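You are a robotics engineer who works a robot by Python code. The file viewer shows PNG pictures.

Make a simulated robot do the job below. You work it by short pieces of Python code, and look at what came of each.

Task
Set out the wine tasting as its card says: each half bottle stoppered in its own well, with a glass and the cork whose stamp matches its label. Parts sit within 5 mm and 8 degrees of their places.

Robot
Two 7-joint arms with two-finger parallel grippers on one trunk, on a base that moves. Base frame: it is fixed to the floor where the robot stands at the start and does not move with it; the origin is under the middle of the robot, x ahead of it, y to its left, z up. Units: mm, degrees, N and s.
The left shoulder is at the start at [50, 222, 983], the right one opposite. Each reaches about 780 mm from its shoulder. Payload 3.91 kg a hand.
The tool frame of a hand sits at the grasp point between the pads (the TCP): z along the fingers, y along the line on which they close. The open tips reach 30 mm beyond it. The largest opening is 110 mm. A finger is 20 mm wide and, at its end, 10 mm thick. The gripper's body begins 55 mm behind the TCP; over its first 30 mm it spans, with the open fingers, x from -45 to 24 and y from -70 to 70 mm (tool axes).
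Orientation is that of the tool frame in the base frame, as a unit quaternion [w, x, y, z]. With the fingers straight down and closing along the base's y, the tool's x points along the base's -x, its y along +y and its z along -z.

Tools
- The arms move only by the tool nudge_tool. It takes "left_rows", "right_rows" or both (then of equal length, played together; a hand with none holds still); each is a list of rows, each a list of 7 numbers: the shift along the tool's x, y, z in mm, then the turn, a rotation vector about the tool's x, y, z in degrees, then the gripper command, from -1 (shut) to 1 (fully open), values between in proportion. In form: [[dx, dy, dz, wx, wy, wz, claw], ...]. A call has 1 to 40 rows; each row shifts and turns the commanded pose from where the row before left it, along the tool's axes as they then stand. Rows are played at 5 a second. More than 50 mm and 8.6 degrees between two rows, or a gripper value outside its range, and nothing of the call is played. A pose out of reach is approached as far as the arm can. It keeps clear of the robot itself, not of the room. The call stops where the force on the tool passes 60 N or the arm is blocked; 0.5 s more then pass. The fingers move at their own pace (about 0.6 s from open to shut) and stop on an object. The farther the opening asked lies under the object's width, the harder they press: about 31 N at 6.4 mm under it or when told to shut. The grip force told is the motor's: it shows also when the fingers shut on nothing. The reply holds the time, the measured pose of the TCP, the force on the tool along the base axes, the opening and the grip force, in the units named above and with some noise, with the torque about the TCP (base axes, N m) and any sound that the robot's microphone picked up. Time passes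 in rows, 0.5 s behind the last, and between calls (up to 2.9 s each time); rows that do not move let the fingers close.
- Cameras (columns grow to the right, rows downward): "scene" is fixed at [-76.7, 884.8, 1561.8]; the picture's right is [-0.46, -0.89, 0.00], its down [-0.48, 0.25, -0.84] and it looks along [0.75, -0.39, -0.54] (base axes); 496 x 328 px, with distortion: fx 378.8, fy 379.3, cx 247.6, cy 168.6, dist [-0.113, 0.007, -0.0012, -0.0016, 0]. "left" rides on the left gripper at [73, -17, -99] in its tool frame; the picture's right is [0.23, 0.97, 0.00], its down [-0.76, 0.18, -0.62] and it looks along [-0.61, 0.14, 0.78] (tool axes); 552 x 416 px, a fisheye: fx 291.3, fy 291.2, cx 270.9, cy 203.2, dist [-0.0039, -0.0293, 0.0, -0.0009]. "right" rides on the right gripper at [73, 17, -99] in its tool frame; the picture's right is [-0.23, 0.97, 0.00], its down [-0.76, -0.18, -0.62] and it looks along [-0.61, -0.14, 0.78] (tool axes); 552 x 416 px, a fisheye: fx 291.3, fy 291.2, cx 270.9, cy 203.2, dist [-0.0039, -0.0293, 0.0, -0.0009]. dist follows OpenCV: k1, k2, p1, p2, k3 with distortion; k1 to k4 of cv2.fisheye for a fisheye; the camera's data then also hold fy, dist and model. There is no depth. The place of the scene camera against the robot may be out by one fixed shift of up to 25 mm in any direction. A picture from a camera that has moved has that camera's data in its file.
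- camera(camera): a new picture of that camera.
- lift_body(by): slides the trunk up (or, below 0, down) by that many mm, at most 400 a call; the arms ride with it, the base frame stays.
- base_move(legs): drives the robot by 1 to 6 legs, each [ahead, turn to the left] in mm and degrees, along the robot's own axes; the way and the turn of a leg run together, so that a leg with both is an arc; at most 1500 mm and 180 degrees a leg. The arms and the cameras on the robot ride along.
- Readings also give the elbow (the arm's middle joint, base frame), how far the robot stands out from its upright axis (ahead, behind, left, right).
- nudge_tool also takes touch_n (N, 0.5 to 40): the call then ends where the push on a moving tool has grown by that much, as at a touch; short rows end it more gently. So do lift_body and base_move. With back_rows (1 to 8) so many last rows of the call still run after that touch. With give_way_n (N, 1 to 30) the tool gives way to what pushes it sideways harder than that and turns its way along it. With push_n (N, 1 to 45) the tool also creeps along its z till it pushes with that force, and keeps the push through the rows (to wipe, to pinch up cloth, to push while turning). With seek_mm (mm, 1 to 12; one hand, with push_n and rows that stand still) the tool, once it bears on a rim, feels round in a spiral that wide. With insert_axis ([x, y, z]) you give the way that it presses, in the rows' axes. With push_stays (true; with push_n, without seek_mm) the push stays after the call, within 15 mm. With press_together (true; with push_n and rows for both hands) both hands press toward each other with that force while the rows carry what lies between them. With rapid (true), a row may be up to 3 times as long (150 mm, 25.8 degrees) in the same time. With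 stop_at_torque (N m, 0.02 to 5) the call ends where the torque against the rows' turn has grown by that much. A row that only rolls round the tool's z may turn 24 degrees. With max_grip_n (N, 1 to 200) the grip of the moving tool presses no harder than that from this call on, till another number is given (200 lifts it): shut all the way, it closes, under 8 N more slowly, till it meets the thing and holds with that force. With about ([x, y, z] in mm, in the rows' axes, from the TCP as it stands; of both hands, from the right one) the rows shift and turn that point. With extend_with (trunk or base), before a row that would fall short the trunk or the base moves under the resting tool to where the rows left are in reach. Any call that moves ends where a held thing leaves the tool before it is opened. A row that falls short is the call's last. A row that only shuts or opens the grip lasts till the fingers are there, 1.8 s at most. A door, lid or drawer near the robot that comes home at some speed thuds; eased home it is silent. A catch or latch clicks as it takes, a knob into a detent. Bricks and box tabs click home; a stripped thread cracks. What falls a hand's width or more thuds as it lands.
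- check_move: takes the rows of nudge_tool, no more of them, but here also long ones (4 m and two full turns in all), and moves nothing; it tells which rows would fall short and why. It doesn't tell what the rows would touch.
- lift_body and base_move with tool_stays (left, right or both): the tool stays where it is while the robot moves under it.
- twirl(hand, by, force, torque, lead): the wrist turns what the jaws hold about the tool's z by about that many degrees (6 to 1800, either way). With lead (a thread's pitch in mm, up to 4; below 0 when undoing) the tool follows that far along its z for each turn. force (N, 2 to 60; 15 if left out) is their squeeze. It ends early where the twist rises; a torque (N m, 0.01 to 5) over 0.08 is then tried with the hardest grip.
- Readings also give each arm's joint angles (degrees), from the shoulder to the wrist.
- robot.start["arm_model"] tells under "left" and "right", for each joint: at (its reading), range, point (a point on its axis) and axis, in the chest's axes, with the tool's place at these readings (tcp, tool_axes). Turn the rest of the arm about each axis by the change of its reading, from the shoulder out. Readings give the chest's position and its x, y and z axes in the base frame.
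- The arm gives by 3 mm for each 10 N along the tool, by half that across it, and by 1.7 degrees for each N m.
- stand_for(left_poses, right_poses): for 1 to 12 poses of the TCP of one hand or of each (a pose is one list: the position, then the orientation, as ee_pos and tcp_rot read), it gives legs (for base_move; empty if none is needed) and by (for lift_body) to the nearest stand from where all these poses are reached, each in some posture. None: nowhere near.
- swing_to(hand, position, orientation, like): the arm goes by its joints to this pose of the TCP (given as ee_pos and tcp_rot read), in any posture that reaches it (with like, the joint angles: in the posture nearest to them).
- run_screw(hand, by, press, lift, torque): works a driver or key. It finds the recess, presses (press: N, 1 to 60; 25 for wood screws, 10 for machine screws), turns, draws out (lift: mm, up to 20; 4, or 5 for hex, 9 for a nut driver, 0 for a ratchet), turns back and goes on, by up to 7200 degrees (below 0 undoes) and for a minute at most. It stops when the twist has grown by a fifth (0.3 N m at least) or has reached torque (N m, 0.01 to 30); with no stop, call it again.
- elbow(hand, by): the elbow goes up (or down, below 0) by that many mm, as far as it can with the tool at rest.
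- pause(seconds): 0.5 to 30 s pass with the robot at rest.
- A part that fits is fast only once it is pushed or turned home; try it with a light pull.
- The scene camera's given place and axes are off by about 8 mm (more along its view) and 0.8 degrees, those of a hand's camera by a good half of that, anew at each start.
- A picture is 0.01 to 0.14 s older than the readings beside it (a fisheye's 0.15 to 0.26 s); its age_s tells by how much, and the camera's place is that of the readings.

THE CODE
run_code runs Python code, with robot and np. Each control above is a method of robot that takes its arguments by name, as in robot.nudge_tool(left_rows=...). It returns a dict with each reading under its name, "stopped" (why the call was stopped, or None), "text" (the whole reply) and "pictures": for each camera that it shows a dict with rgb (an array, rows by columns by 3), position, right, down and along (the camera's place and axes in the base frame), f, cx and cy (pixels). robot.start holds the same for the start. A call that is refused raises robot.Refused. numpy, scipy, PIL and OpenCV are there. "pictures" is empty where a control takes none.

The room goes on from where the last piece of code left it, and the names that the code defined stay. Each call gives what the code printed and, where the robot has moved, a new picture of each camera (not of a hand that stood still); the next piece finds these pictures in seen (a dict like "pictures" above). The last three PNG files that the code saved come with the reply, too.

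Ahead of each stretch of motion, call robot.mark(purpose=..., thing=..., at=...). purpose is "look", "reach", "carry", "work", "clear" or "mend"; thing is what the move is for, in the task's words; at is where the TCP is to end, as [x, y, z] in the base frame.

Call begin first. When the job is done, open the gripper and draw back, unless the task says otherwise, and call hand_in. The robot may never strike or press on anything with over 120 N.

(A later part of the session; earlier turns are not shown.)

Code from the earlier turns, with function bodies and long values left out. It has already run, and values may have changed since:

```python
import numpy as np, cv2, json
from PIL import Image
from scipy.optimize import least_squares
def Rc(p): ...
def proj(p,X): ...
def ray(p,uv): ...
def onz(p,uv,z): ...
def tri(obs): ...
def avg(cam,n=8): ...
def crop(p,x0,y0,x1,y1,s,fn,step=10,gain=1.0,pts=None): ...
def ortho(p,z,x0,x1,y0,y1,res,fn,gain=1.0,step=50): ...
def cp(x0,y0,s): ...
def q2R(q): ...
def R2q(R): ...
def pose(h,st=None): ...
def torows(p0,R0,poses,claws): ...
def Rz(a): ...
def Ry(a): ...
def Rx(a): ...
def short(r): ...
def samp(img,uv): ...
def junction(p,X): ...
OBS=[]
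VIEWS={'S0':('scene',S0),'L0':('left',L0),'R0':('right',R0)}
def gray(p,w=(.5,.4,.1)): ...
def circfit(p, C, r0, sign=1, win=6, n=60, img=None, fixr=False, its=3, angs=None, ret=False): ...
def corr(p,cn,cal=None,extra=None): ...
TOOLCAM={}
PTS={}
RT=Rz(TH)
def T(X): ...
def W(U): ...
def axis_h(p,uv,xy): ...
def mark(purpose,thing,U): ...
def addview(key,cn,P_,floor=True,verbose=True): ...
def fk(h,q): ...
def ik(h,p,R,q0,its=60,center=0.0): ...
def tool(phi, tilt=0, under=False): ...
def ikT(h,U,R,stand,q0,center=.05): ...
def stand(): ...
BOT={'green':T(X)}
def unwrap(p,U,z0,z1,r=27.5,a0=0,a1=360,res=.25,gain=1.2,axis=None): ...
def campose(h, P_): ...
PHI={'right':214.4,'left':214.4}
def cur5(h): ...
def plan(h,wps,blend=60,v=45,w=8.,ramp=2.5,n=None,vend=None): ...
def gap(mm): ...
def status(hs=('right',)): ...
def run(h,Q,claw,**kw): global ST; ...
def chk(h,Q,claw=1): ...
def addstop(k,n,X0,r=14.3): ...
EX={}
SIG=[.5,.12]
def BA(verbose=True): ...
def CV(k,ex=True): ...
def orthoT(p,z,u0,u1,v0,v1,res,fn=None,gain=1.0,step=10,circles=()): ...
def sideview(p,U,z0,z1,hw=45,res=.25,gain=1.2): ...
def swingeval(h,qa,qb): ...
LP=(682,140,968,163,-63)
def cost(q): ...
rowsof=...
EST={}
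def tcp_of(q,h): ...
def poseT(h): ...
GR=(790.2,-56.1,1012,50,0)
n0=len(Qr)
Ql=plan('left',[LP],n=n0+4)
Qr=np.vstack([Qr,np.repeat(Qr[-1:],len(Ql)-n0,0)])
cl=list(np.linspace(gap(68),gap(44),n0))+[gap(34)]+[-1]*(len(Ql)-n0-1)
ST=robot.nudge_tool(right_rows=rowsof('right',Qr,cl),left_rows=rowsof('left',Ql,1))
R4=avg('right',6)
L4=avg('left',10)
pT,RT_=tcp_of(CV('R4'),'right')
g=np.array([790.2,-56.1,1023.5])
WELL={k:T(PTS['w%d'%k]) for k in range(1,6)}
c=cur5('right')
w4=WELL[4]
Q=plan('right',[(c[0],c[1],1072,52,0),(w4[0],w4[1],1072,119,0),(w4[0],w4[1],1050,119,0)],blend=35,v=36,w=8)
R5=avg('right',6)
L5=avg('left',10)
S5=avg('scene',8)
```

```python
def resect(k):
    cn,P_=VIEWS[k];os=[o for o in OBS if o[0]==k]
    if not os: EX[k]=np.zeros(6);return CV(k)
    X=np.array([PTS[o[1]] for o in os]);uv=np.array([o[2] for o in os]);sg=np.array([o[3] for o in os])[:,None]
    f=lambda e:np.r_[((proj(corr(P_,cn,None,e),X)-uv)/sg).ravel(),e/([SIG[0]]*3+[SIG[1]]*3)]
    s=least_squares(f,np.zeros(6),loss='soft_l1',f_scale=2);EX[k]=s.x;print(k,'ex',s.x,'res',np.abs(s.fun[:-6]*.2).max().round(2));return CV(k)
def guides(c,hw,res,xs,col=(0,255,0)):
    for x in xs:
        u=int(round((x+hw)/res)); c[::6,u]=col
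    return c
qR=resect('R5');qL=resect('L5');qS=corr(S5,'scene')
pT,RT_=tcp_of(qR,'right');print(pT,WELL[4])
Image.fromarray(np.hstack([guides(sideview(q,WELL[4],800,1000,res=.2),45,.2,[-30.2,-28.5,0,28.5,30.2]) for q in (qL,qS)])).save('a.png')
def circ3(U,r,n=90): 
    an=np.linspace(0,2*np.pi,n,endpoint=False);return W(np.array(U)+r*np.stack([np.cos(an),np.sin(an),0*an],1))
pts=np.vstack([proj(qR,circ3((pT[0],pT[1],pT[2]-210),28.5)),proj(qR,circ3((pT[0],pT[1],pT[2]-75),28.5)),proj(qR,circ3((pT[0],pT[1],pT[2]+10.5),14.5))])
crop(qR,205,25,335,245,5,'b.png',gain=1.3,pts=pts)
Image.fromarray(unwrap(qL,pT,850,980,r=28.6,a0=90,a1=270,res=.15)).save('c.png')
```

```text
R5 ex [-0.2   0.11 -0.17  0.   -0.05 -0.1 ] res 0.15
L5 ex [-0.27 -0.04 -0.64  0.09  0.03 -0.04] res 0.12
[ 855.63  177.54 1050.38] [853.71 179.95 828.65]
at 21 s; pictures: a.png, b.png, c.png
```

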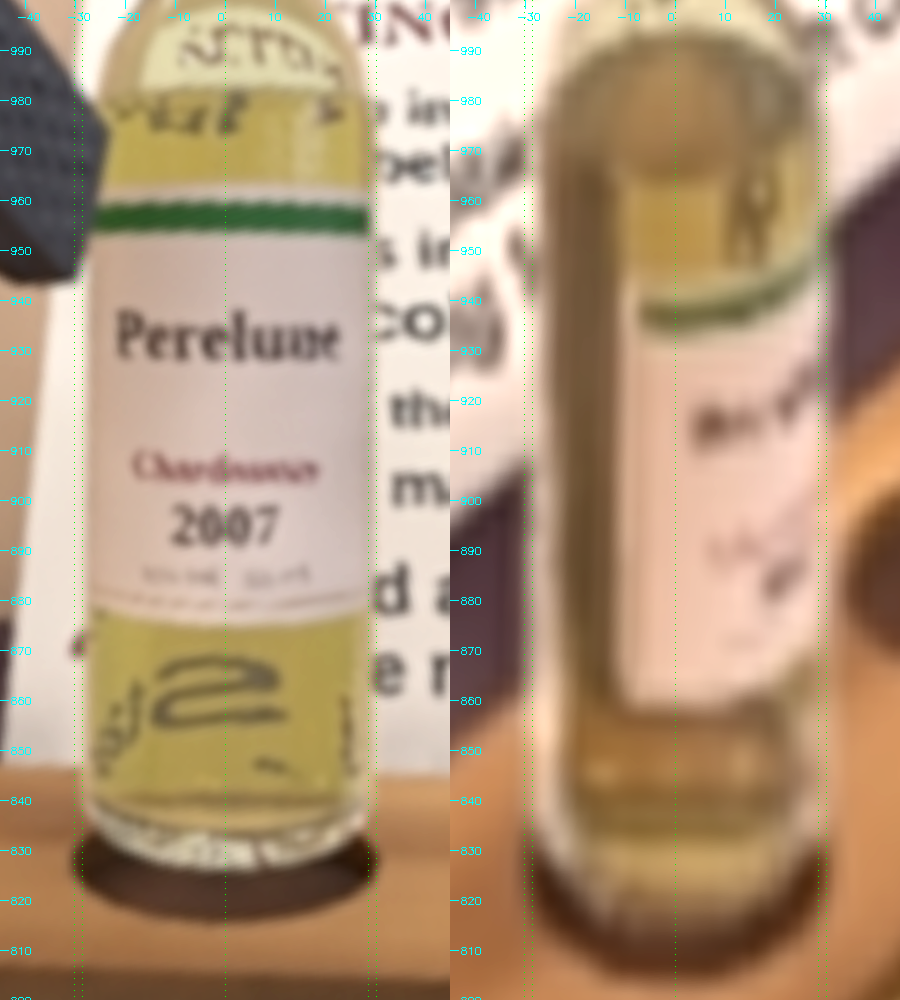

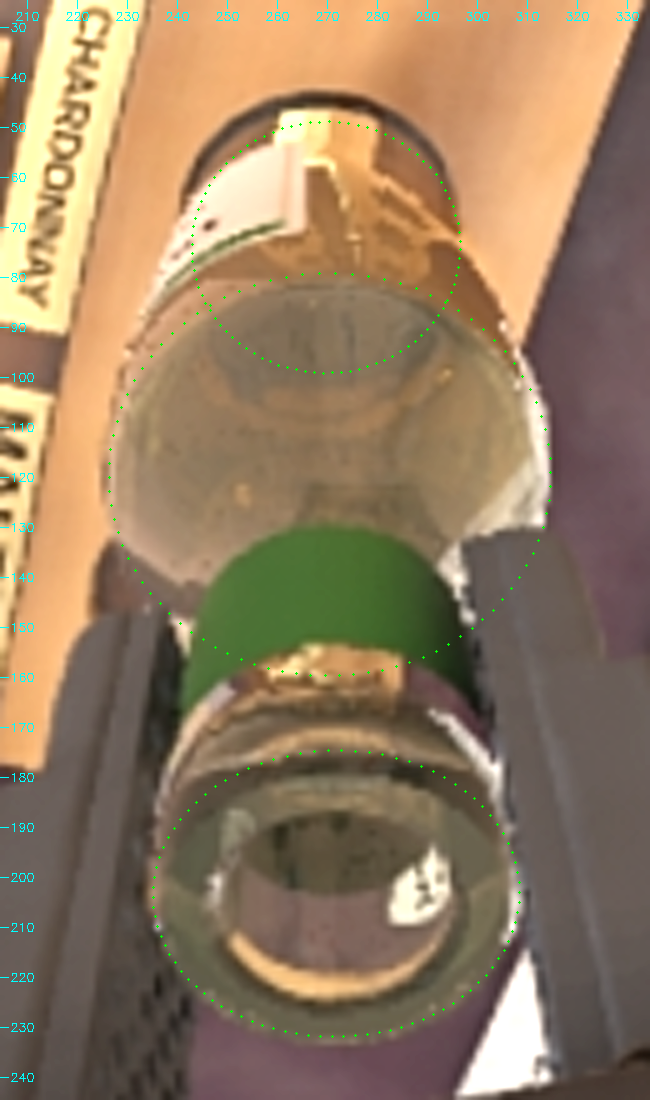

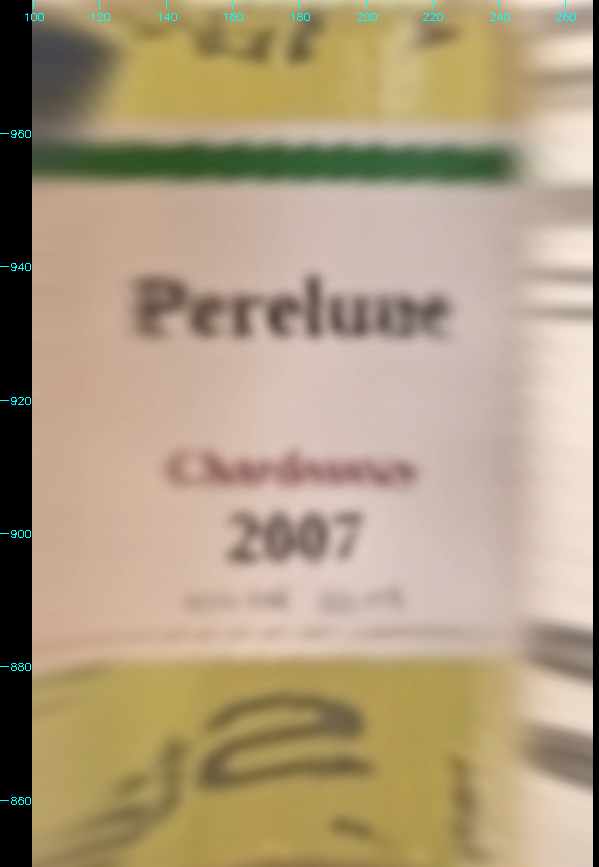

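```python
EST['right']=(ST['time'],tcp_of(qR,'right'));c=cur5('right')
mark('carry','Chardonnay half bottle into its well',(c[0],c[1],1025))
Q=plan('right',[(c[0]-.5,c[1]+.3,c[2]-32,c[3],c[4])],v=5,ramp=.5)
run('right',Q,-1,touch_n=4)
L6=avg('left',6);addview('L6','left',L6,floor=False);qL=resect('L6')
Image.fromarray(guides(sideview(qL,WELL[4],800,1000,res=.25),45,.25,[-30.2,-28.5,0,28.5,30.2])).save('a.png')
```

```text
t 22.3 stopped: stopped in row 6 (right hand): the force on the tool changed by as much as was asked; the commanded pose now lies on the row's line, as far along as the tool got []
right [ 855.9   179.44 1033.3   118.8     0.18] F [-0.39  0.37 -4.8 ] M [ 0.    0.01 -0.01] gap 28.5 grip 31.3 q [ 110.   34. -111.   86.  -73.   81.  -36.] elbow [ 799. -102. 1265.] chest z 1182.5
L6 [('w2', [2.9, 1.9], 30.3), ('w3', [2.9, 1.2], 30.3), ('w5', [2.9, -0.2], 30.4)]
L6 ex [-0.19 -0.19 -0.45  0.12  0.01 -0.03] res 0.07
at 22 s; pictures: scene, right, a.png
```

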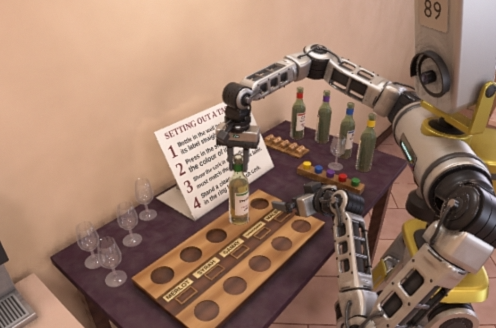

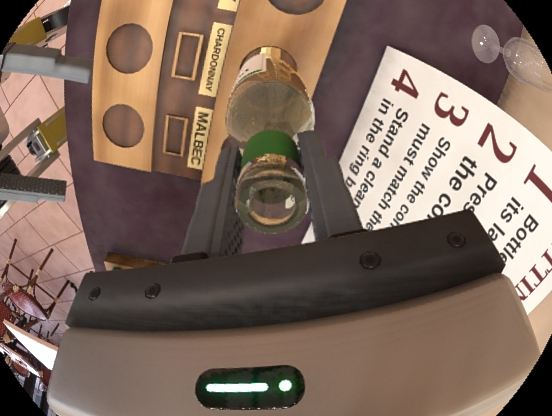

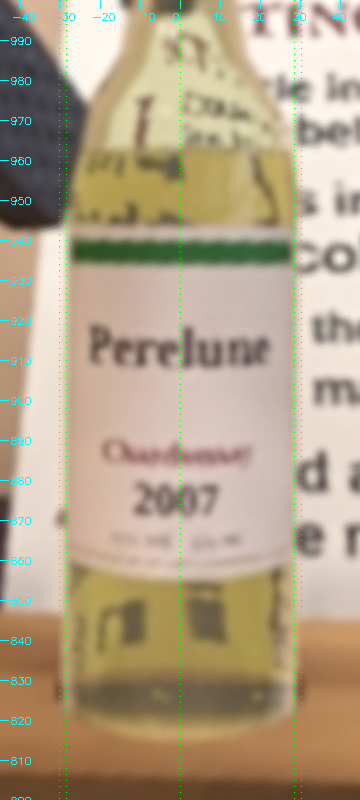

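```python
q=CV('L5');ims=[]
for k in (5,3):
    w=WELL[k];uv=proj(q,W(w))[0];x0=int(uv[0]-40);y0=int(uv[1]-22)
    row=[]
    for d in (None,6,8,10):
        pts=None if d is None else proj(q,circ3((w[0],w[1],w[2]-d),30.2,60))
        row.append(crop(q,x0,y0,x0+80,y0+44,8,None,step=0,gain=2.2,pts=pts))
    ims+= [np.hstack(row[:2]),np.hstack(row[2:])]
Image.fromarray(np.vstack(ims)).save('a.png')
R6=avg('right',6);addview('R6','right',R6,floor=False);qR=resect('R6')
Image.fromarray(np.hstack([orthoT(CV(k),820,720,830,30,230,.3,gain=1.2,step=20) for k in ('R5','L5')])).save('b.png')
crop(qR,225,25,315,105,8,'c.png',gain=1.3)
```

```text
R6 [('r4', [1.8, 1.0], 30.2), ('r5', [1.5, 1.4], 30.2)]
R6 ex [-0.44  0.26 -0.12 -0.04 -0.12 -0.15] res 0.14
at 22 s; pictures: a.png, b.png, c.png
```

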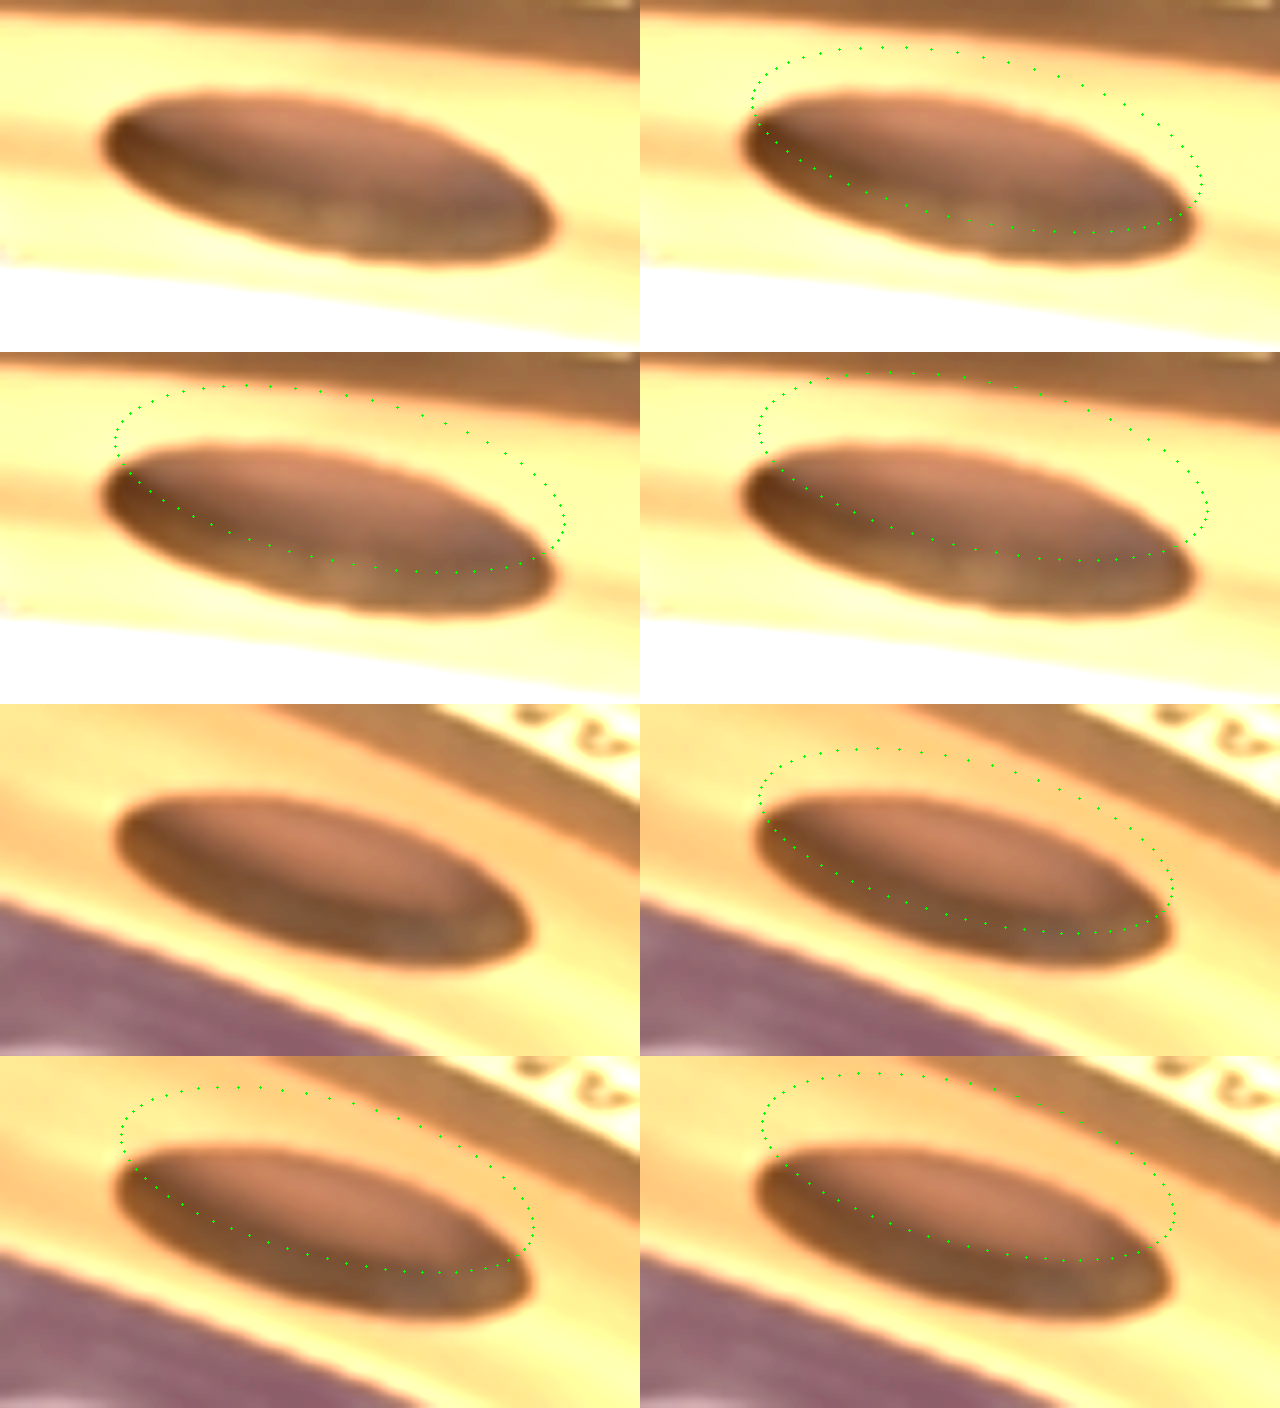

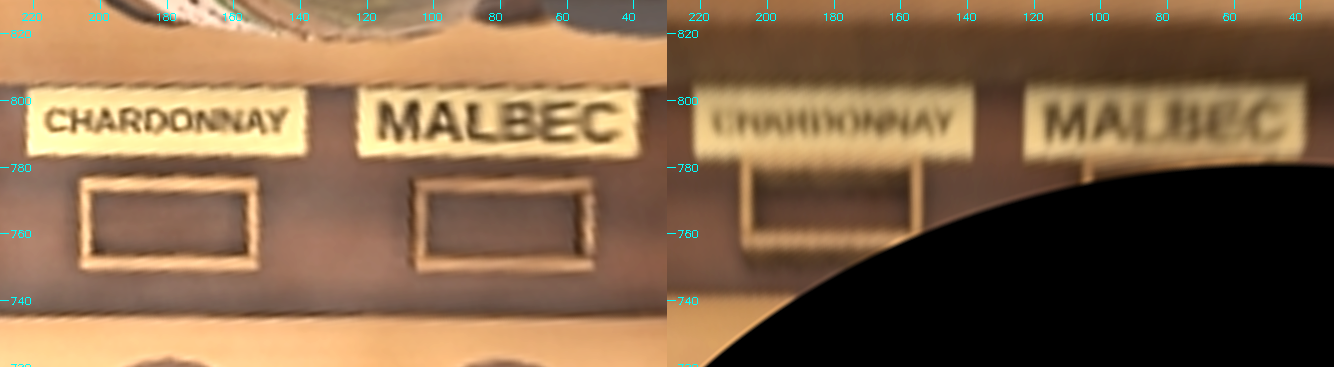

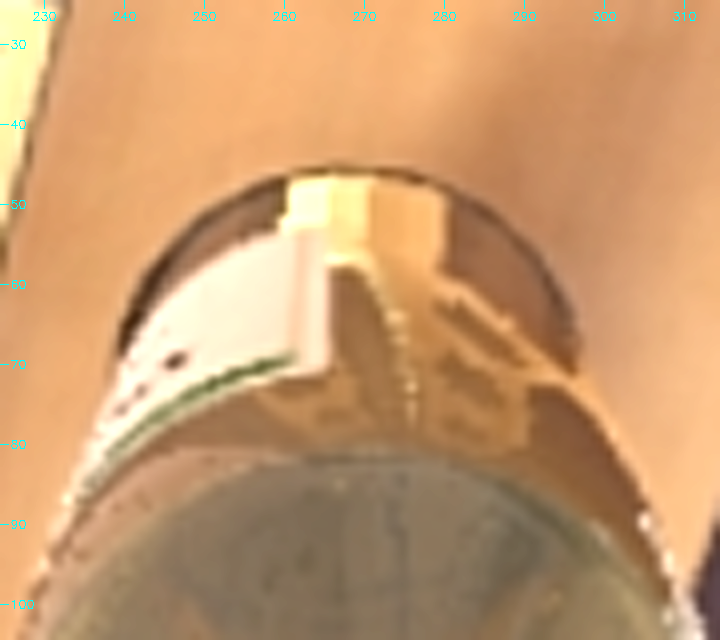

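```python
ST=robot.nudge_tool(right_rows=[[0,0,1.5,0,0,0,-1],[0,0,1.5,0,0,0,-1]]);status()
```

```text
t 22.9 stopped: None []
right [ 856.49  178.23 1033.3   118.65    0.22] F [0.42 1.02 1.8 ] M [-0.18  0.05  0.02] gap 28.5 grip 31.1 q [ 110.   34. -111.   87.  -73.   81.  -36.] elbow [ 798. -105. 1261.] chest z 1182.7
at 23 s; pictures: scene
```

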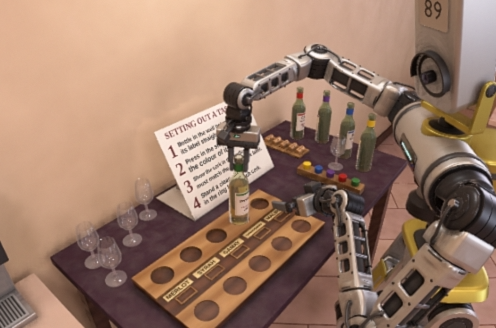

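```python
ZT=801.5;ZM=1023.5
BOT.update({'yellow':np.array([708,-380,ZM]),'blue':np.array([812,-418,ZM]),'purple':np.array([949,-475,ZM]),'red':np.array([1053,-434,ZM])})
ims=[]
for n,ks in (('yellow',('S1','R1','R2')),('blue',('S1','R2','L4')),('purple',('S1','R3','L4')),('red',('S1','R3','L4'))):
    ims.append(np.hstack([guides(sideview(CV(k),BOT[n],780,1045,res=.45,gain=1.5),45,.45,[-28.5,0,28.5]) for k in ks]))
Image.fromarray(np.vstack([np.hstack(ims[:2]),np.hstack(ims[2:])])).save('a.png')
Image.fromarray(np.vstack([np.hstack([unwrap(CV(k),BOT[n],820,940,r=28.6,a0=-20,a1=200,res=.3,gain=1.4) for k in ks]) for n,ks in (('yellow',('S1','R1','R2')),('purple',('S1','R3','R4')))])).save('b.png')
```

```text
at 23 s; pictures: a.png, b.png
```

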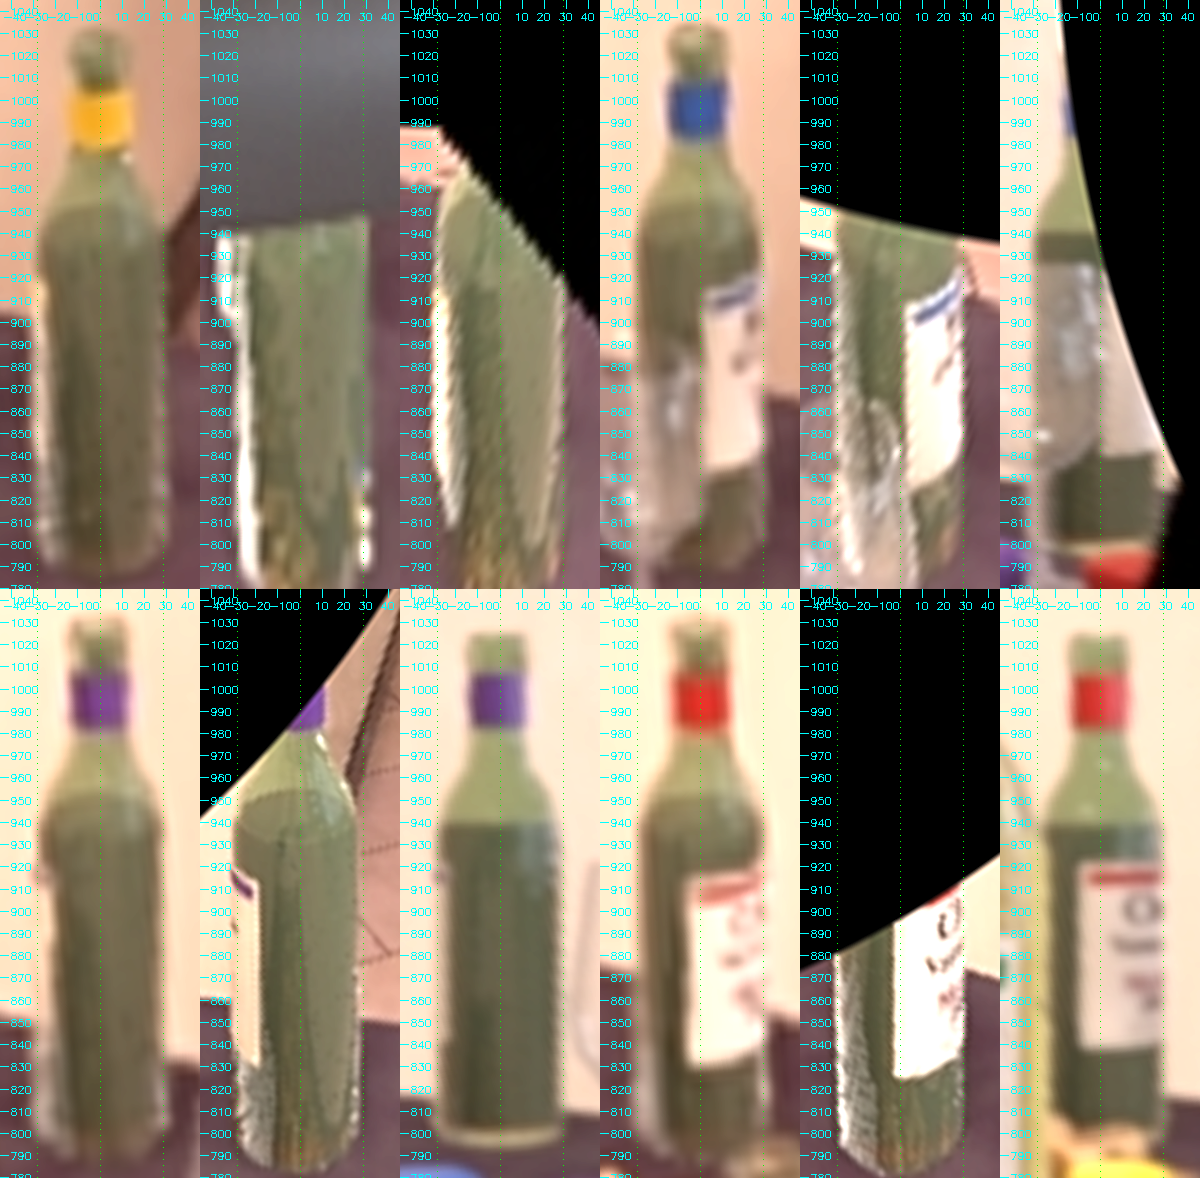

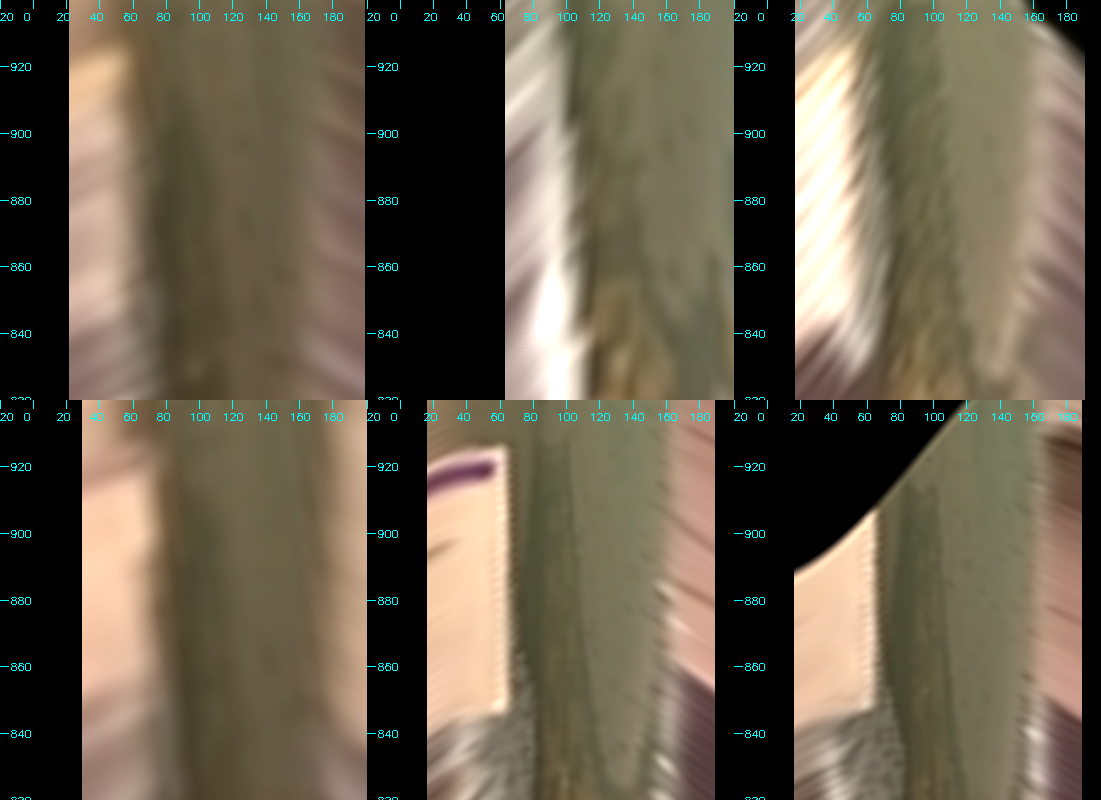

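```python
def look(h='right',n=6,floor=False):
    k=h[0].upper()+str(len([v for v in VIEWS if v[0]==h[0].upper()]));
    while k in VIEWS: k+='a'
    addview(k,h,avg(h,n),floor=floor);q=resect(k);EST[h]=(ST['time'],tcp_of(q,h));print(k,'tcp',cur5(h));return q
def release(h,g,Q,hold=2,gend=None,**kw):
    c=cur5(h);QQ=np.vstack([[c]*hold,Q]);cl=[gap(g)]*len(QQ)
    if gend is not None: cl=[gap(g)]*(hold+4)+list(np.linspace(gap(g),gap(gend),len(QQ)-hold-4))
    return run(h,QQ,cl,**kw)
c=cur5('right');Y=BOT['yellow']
mark('clear','Chardonnay half bottle',(c[0],c[1],1095))
Q=plan('right',[(c[0],c[1],1110,c[3],0),(Y[0]+60,Y[1]+60,1110,-70,15),(Y[0],Y[1],1075,-110,20)],blend=[32,80],w=8.4,ramp=2)
print(len(Q));chk('right',Q)
rows=rowsof('right',np.vstack([[c]*2,Q]),gap(60))
ST=robot.nudge_tool(right_rows=rows[:6]) if False else ST
mark('reach','half bottle with the yellow neck band',(Y[0],Y[1],1012))
release('right',60,Q)
qR=look();qL=look('left')
A=np.hstack([orthoT(qR,ZM,Y[0]-25,Y[0]+25,Y[1]-25,Y[1]+25,.1,gain=1.3,circles=[(Y[0],Y[1],14.5),(Y[0],Y[1],9.5)]),guides(sideview(qL,WELL[4],800,1000,res=.4),45,.4,[-30.2,-28.5,0,28.5,30.2])])
Image.fromarray(A).save('a.png')
```

```text
31
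31 every row is in reach
t 31.1 stopped: None []
right [ 708.78 -378.78 1071.1  -109.86   19.8 ] F [ 0.03 -0.45 -0.2 ] M [-0.01 -0.03 -0.02] gap 59.6 grip 0.2 q [ 74. 141. -72. 126. -90. 102. 129.] elbow [ 455. -401. 1246.] chest z 1180.4
R7 []
R7 tcp [ 708.82 -378.89 1071.57 -109.64   19.78]
L6a [('w2', [2.1, 1.2], 30.3), ('w3', [2.3, 0.9], 30.3), ('w5', [2.2, 0.2], 30.2)]
L6a ex [-0.36 -0.   -0.69  0.09  0.   -0.02] res 0.15
L6a tcp [679.5  139.58 966.85 162.8  -62.81]
at 31 s; pictures: scene, right, a.png
```

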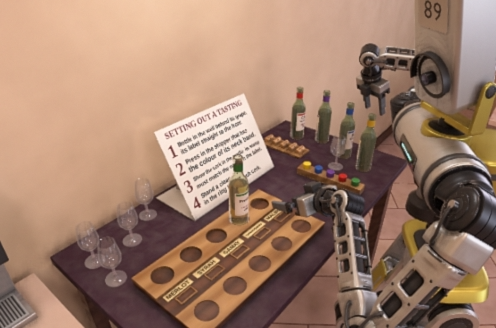

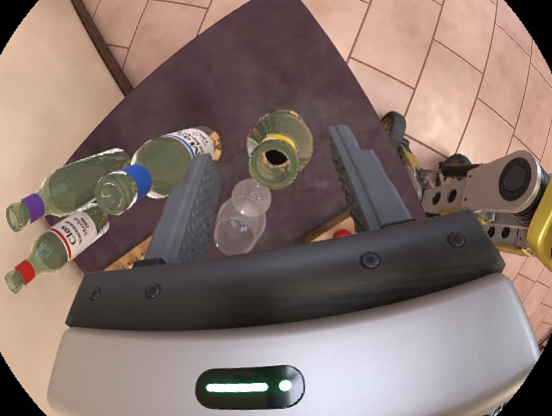

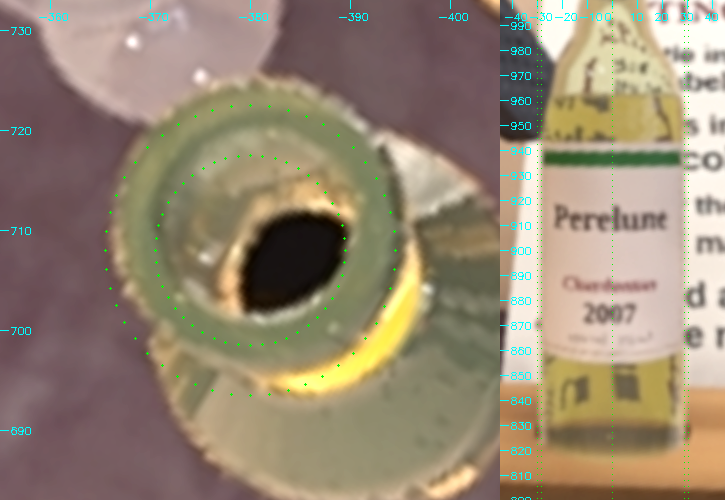

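```python
BOT['yellow']=np.array([711,-380.2,ZM])
Image.fromarray(np.hstack([orthoT(qR,ZM,B[0]-25,B[0]+25,B[1]-25,B[1]+25,.12,gain=1.3,circles=[(B[0],B[1],14.5),(B[0],B[1],9.5)]) for B in (BOT['blue'],BOT['purple'],BOT['red'])])).save('a.png')
Image.fromarray(np.hstack([unwrap(qR,BOT[n],830,930,r=28.6,a0=90,a1=290,res=.17,gain=1.1) for n in ('blue','red')])).save('b.png')
crop(qR,0,110,240,300,5,'c.png',step=0)
```

```text
at 31 s; pictures: a.png, b.png, c.png
```

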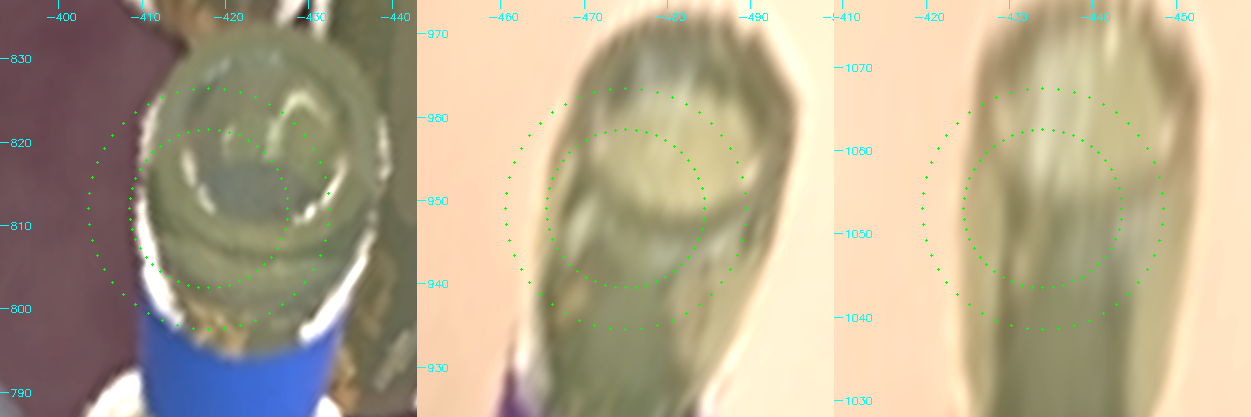

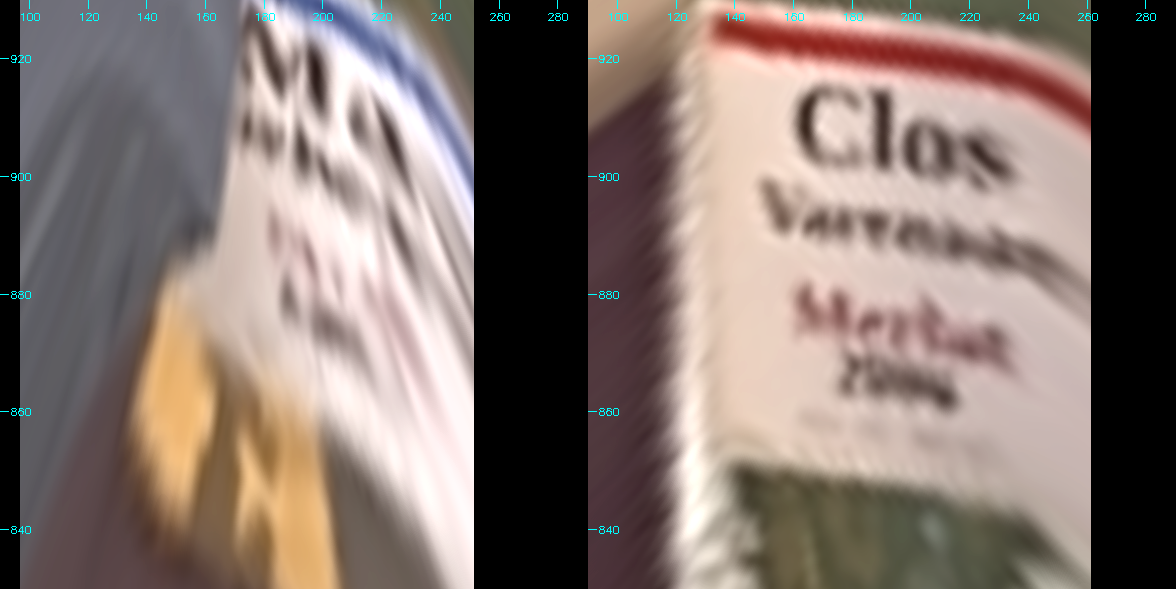

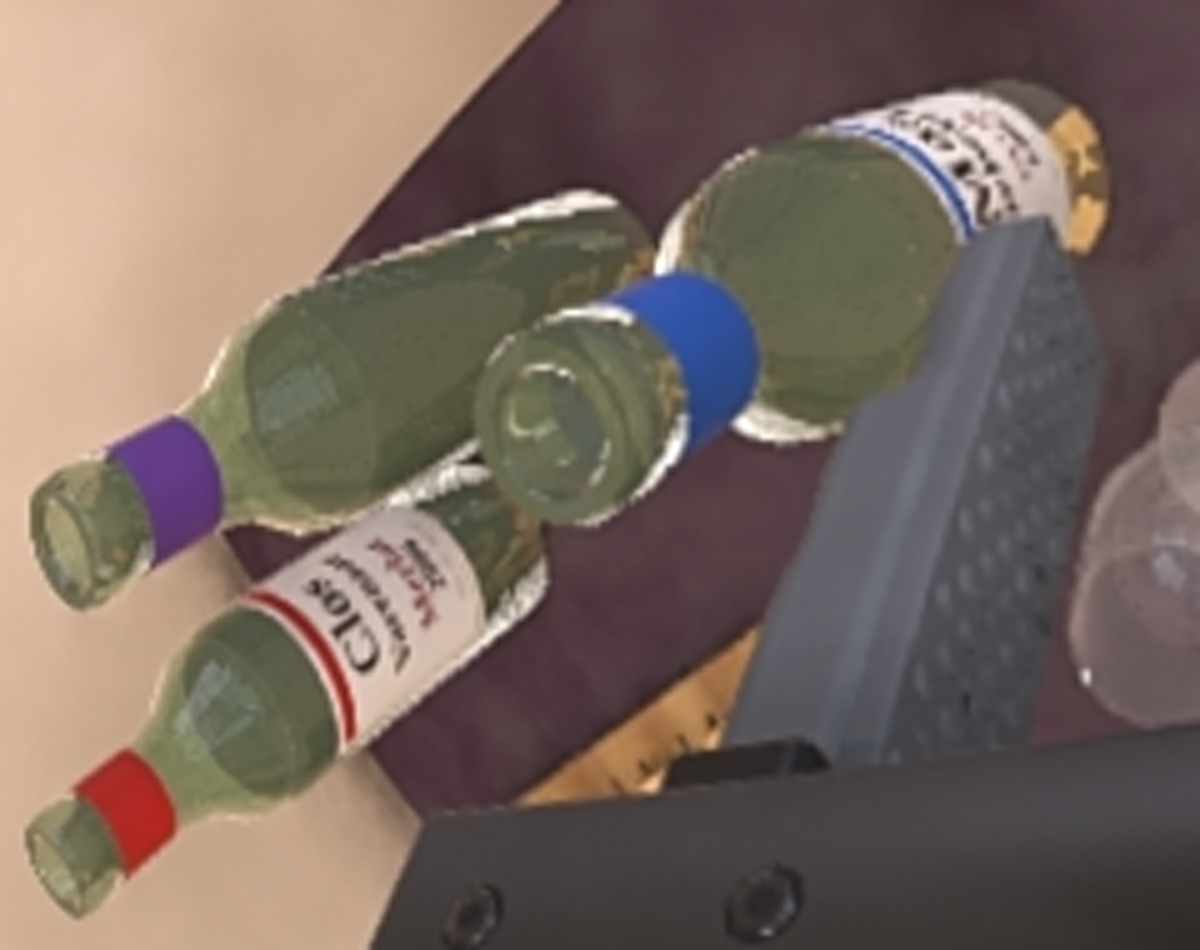

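```python
BOT.update({'blue':np.array([817.5,-423.5,ZM]),'purple':np.array([955,-479,ZM]),'red':np.array([1057,-438,ZM])})
def grab(h,tgt,g0,g1,v=22,pre=(),nclose=2,**kw):
    Q=plan(h,list(pre)+[tgt],v=v,ramp=2,blend=25);n0=len(Q);Q=np.vstack([Q]+[Q[-1:]]*(nclose))
    return run(h,Q,list(np.linspace(gap(g0),gap(g1),n0))+[-1]*nclose,**kw)
Y=BOT['yellow'];mark('reach','half bottle with the yellow neck band',(Y[0],Y[1],1012))
grab('right',(Y[0],Y[1],1012,-110,20),58,42)
qR=look()
def bottleview(q,fn,zoff=11.5):
    p,R=poseT('right')
    pts=np.vstack([proj(q,circ3((p[0],p[1],p[2]+zoff-222),28.3)),proj(q,circ3((p[0],p[1],p[2]+zoff-85),28.3)),proj(q,circ3((p[0],p[1],p[2]+zoff),14.5))])
    return crop(q,195,25,345,255,4,fn,step=20,gain=1.3,pts=pts)
bottleview(qR,'a.png')
```

```text
t 33.2 stopped: None []
right [ 711.59 -380.36 1011.9  -110.31   20.28] F [-1.32 -0.32  1.3 ] M [-0.01  0.03 -0.02] gap 28.6 grip 31.2 q [ 75. 139. -84. 127. -98.  94. 133.] elbow [ 463. -406. 1238.] chest z 1180.8
R8 []
R8 tcp [ 709.62 -380.33 1011.92 -110.19   20.33]
at 33 s; pictures: scene, right, a.png
```

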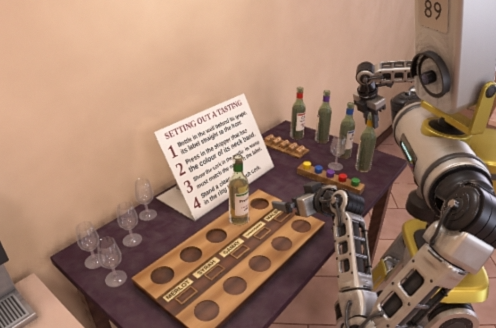

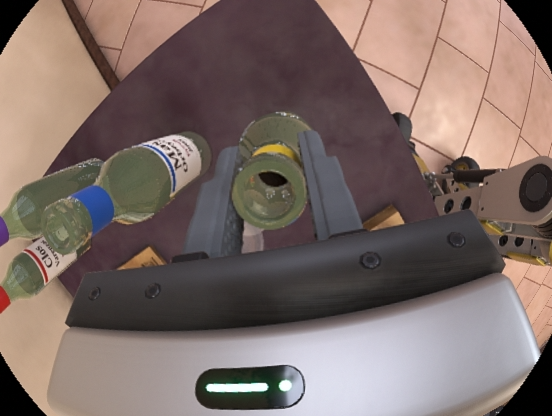

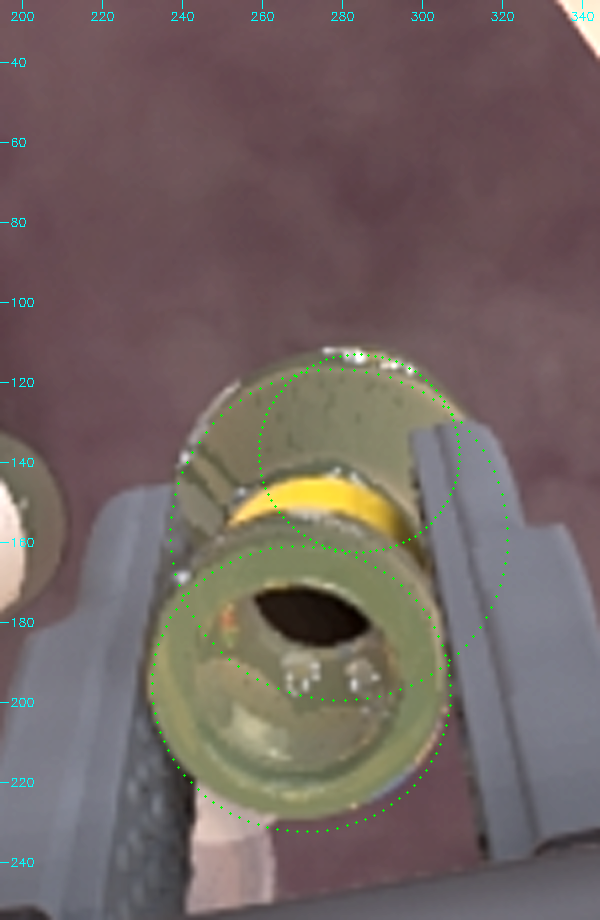

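```python
c=cur5('right');k8=qR
mark('carry','half bottle with the yellow neck band to the tray',(860,30,1075))
Q=plan('right',[(c[0],c[1],1180,-95,20),(830,-220,1180,-20,20),(862,25,1075,64,20)],blend=[40,90],v=34,w=8.2)
chk('right',Q,-1)
run('right',Q,-1)
qR=look();qL=look('left',12)
p,_=poseT('right')
Image.fromarray(np.hstack([unwrap(qL,p,880,1000,r=28.6,a0=70,a1=250,res=.17),unwrap(k8,BOT['blue'],820,940,r=28.6,a0=110,a1=280,res=.17,gain=1.1)])).save('a.png')
```

```text
27 every row is in reach
t 39.1 stopped: None []
right [ 863.73   24.59 1075.1    63.68   19.87] F [-0.16  0.93 -5.7 ] M [ 0.    0.   -0.01] gap 28.6 grip 31.2 q [ 51.  66. -29. 117. -97.  99.  12.] elbow [ 759. -276. 1116.] chest z 1185.3
R9 [('r1', [-1.1, 1.4], 30.1), ('r2', [-0.8, 1.7], 30.2), ('r3', [-0.6, 1.7], 30.3), ('r4', [-0.4, 1.8], 30.4), ('r5', [-0.4, 1.7], 30.4)]
R9 ex [ 0.71  0.59 -0.16 -0.08  0.08  0.06] res 0.31
R9 tcp [ 863.88   24.62 1075.53   63.78   19.89]
L7 [('w3', [2.8, 0.9], 30.4), ('w5', [2.8, -0.2], 30.3)]
L7 ex [-0.16 -0.11 -0.56  0.11  0.01 -0.02] res 0.12
L7 tcp [679.97 139.62 966.64 162.8  -62.78]
at 39 s; pictures: scene, right, a.png
```

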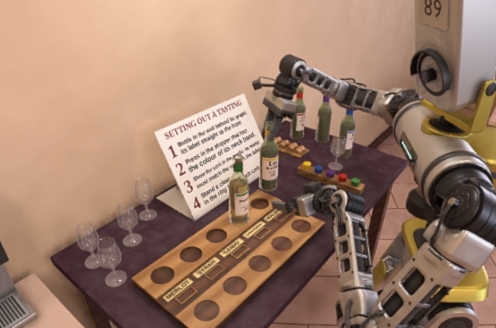

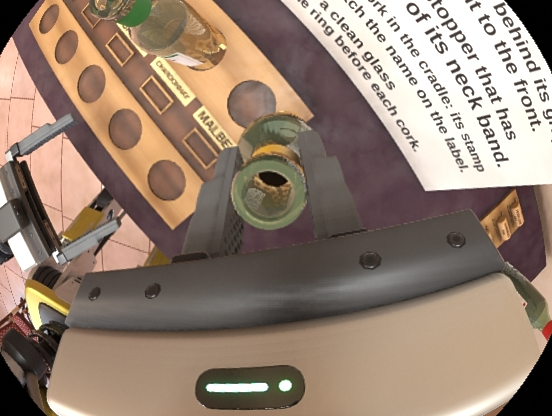

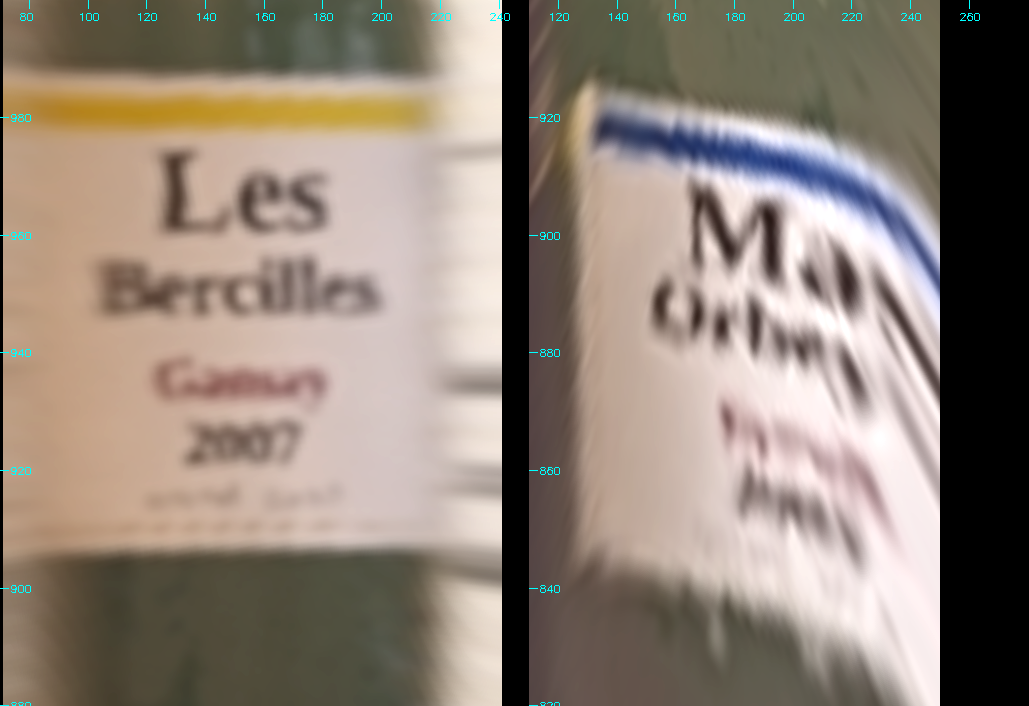

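```python
w=WELL[3];mark('carry','Gamay half bottle to its well',(w[0],w[1],1032))
Q=plan('right',[(938,130,1070,78,20),(938,250,1068,88,20),(w[0],w[1]-1.2,1052,90.3,20)],blend=50,v=34)
print('min dist to w4',np.linalg.norm(Q[:,:2]-WELL[4][:2],axis=1).min());chk('right',Q,-1)
run('right',Q,-1)
def footcheck(k,fn='a.png'):
    global qR,qL,qS
    qR=look();qL=look('left',8);qS=corr(avg('scene',8),'scene');w=WELL[k];p,_=poseT('right')
    print('tcp-well',p-w,'bearing of left cam',np.degrees(np.arctan2(*(T(qL['position'])-w)[1::-1])))
    A=np.hstack([guides(sideview(q,w,800,1000,res=.2),45,.2,[-30.2,-28.5,0,28.5,30.2]) for q in (qL,qS)])
    Image.fromarray(A).save(fn);bottleview(qR,'b.png')
footcheck(3)
```

```text
min dist to w4 84.85689055491476
12 every row is in reach
t 41.9 stopped: None []
right [ 853.65  278.83 1053.3    90.06   20.1 ] F [ 0.83 -0.34 -4.8 ] M [-0.   -0.01  0.02] gap 28.6 grip 30.7 q [  72.   21.  -51.   79. -112.   97.   -9.] elbow [ 793.  -44. 1109.] chest z 1185.3
R10 [('r1', [-3.3, 2.5], 30.2), ('r2', [-3.2, 3.0], 30.2), ('r3', [-3.2, 3.2], 30.3), ('w2', [-3.4, 3.2], 30.7)]
R10 ex [ 2.22  1.34 -0.31 -0.18  0.21  0.11] res 0.44
R10 tcp [ 855.02  276.23 1053.     90.18   19.85]
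L8 [('w2', [2.4, 1.5], 30.2), ('w5', [2.3, 0.3], 30.3)]
L8 ex [-0.43 -0.03 -0.67  0.09 -0.01 -0.03] res 0.14
L8 tcp [679.71 139.74 966.7  162.79 -62.8 ]
tcp-well [  1.29  -3.27 224.36] bearing of left cam -157.33592658108105
at 42 s; pictures: scene, right, a.png, b.png
```

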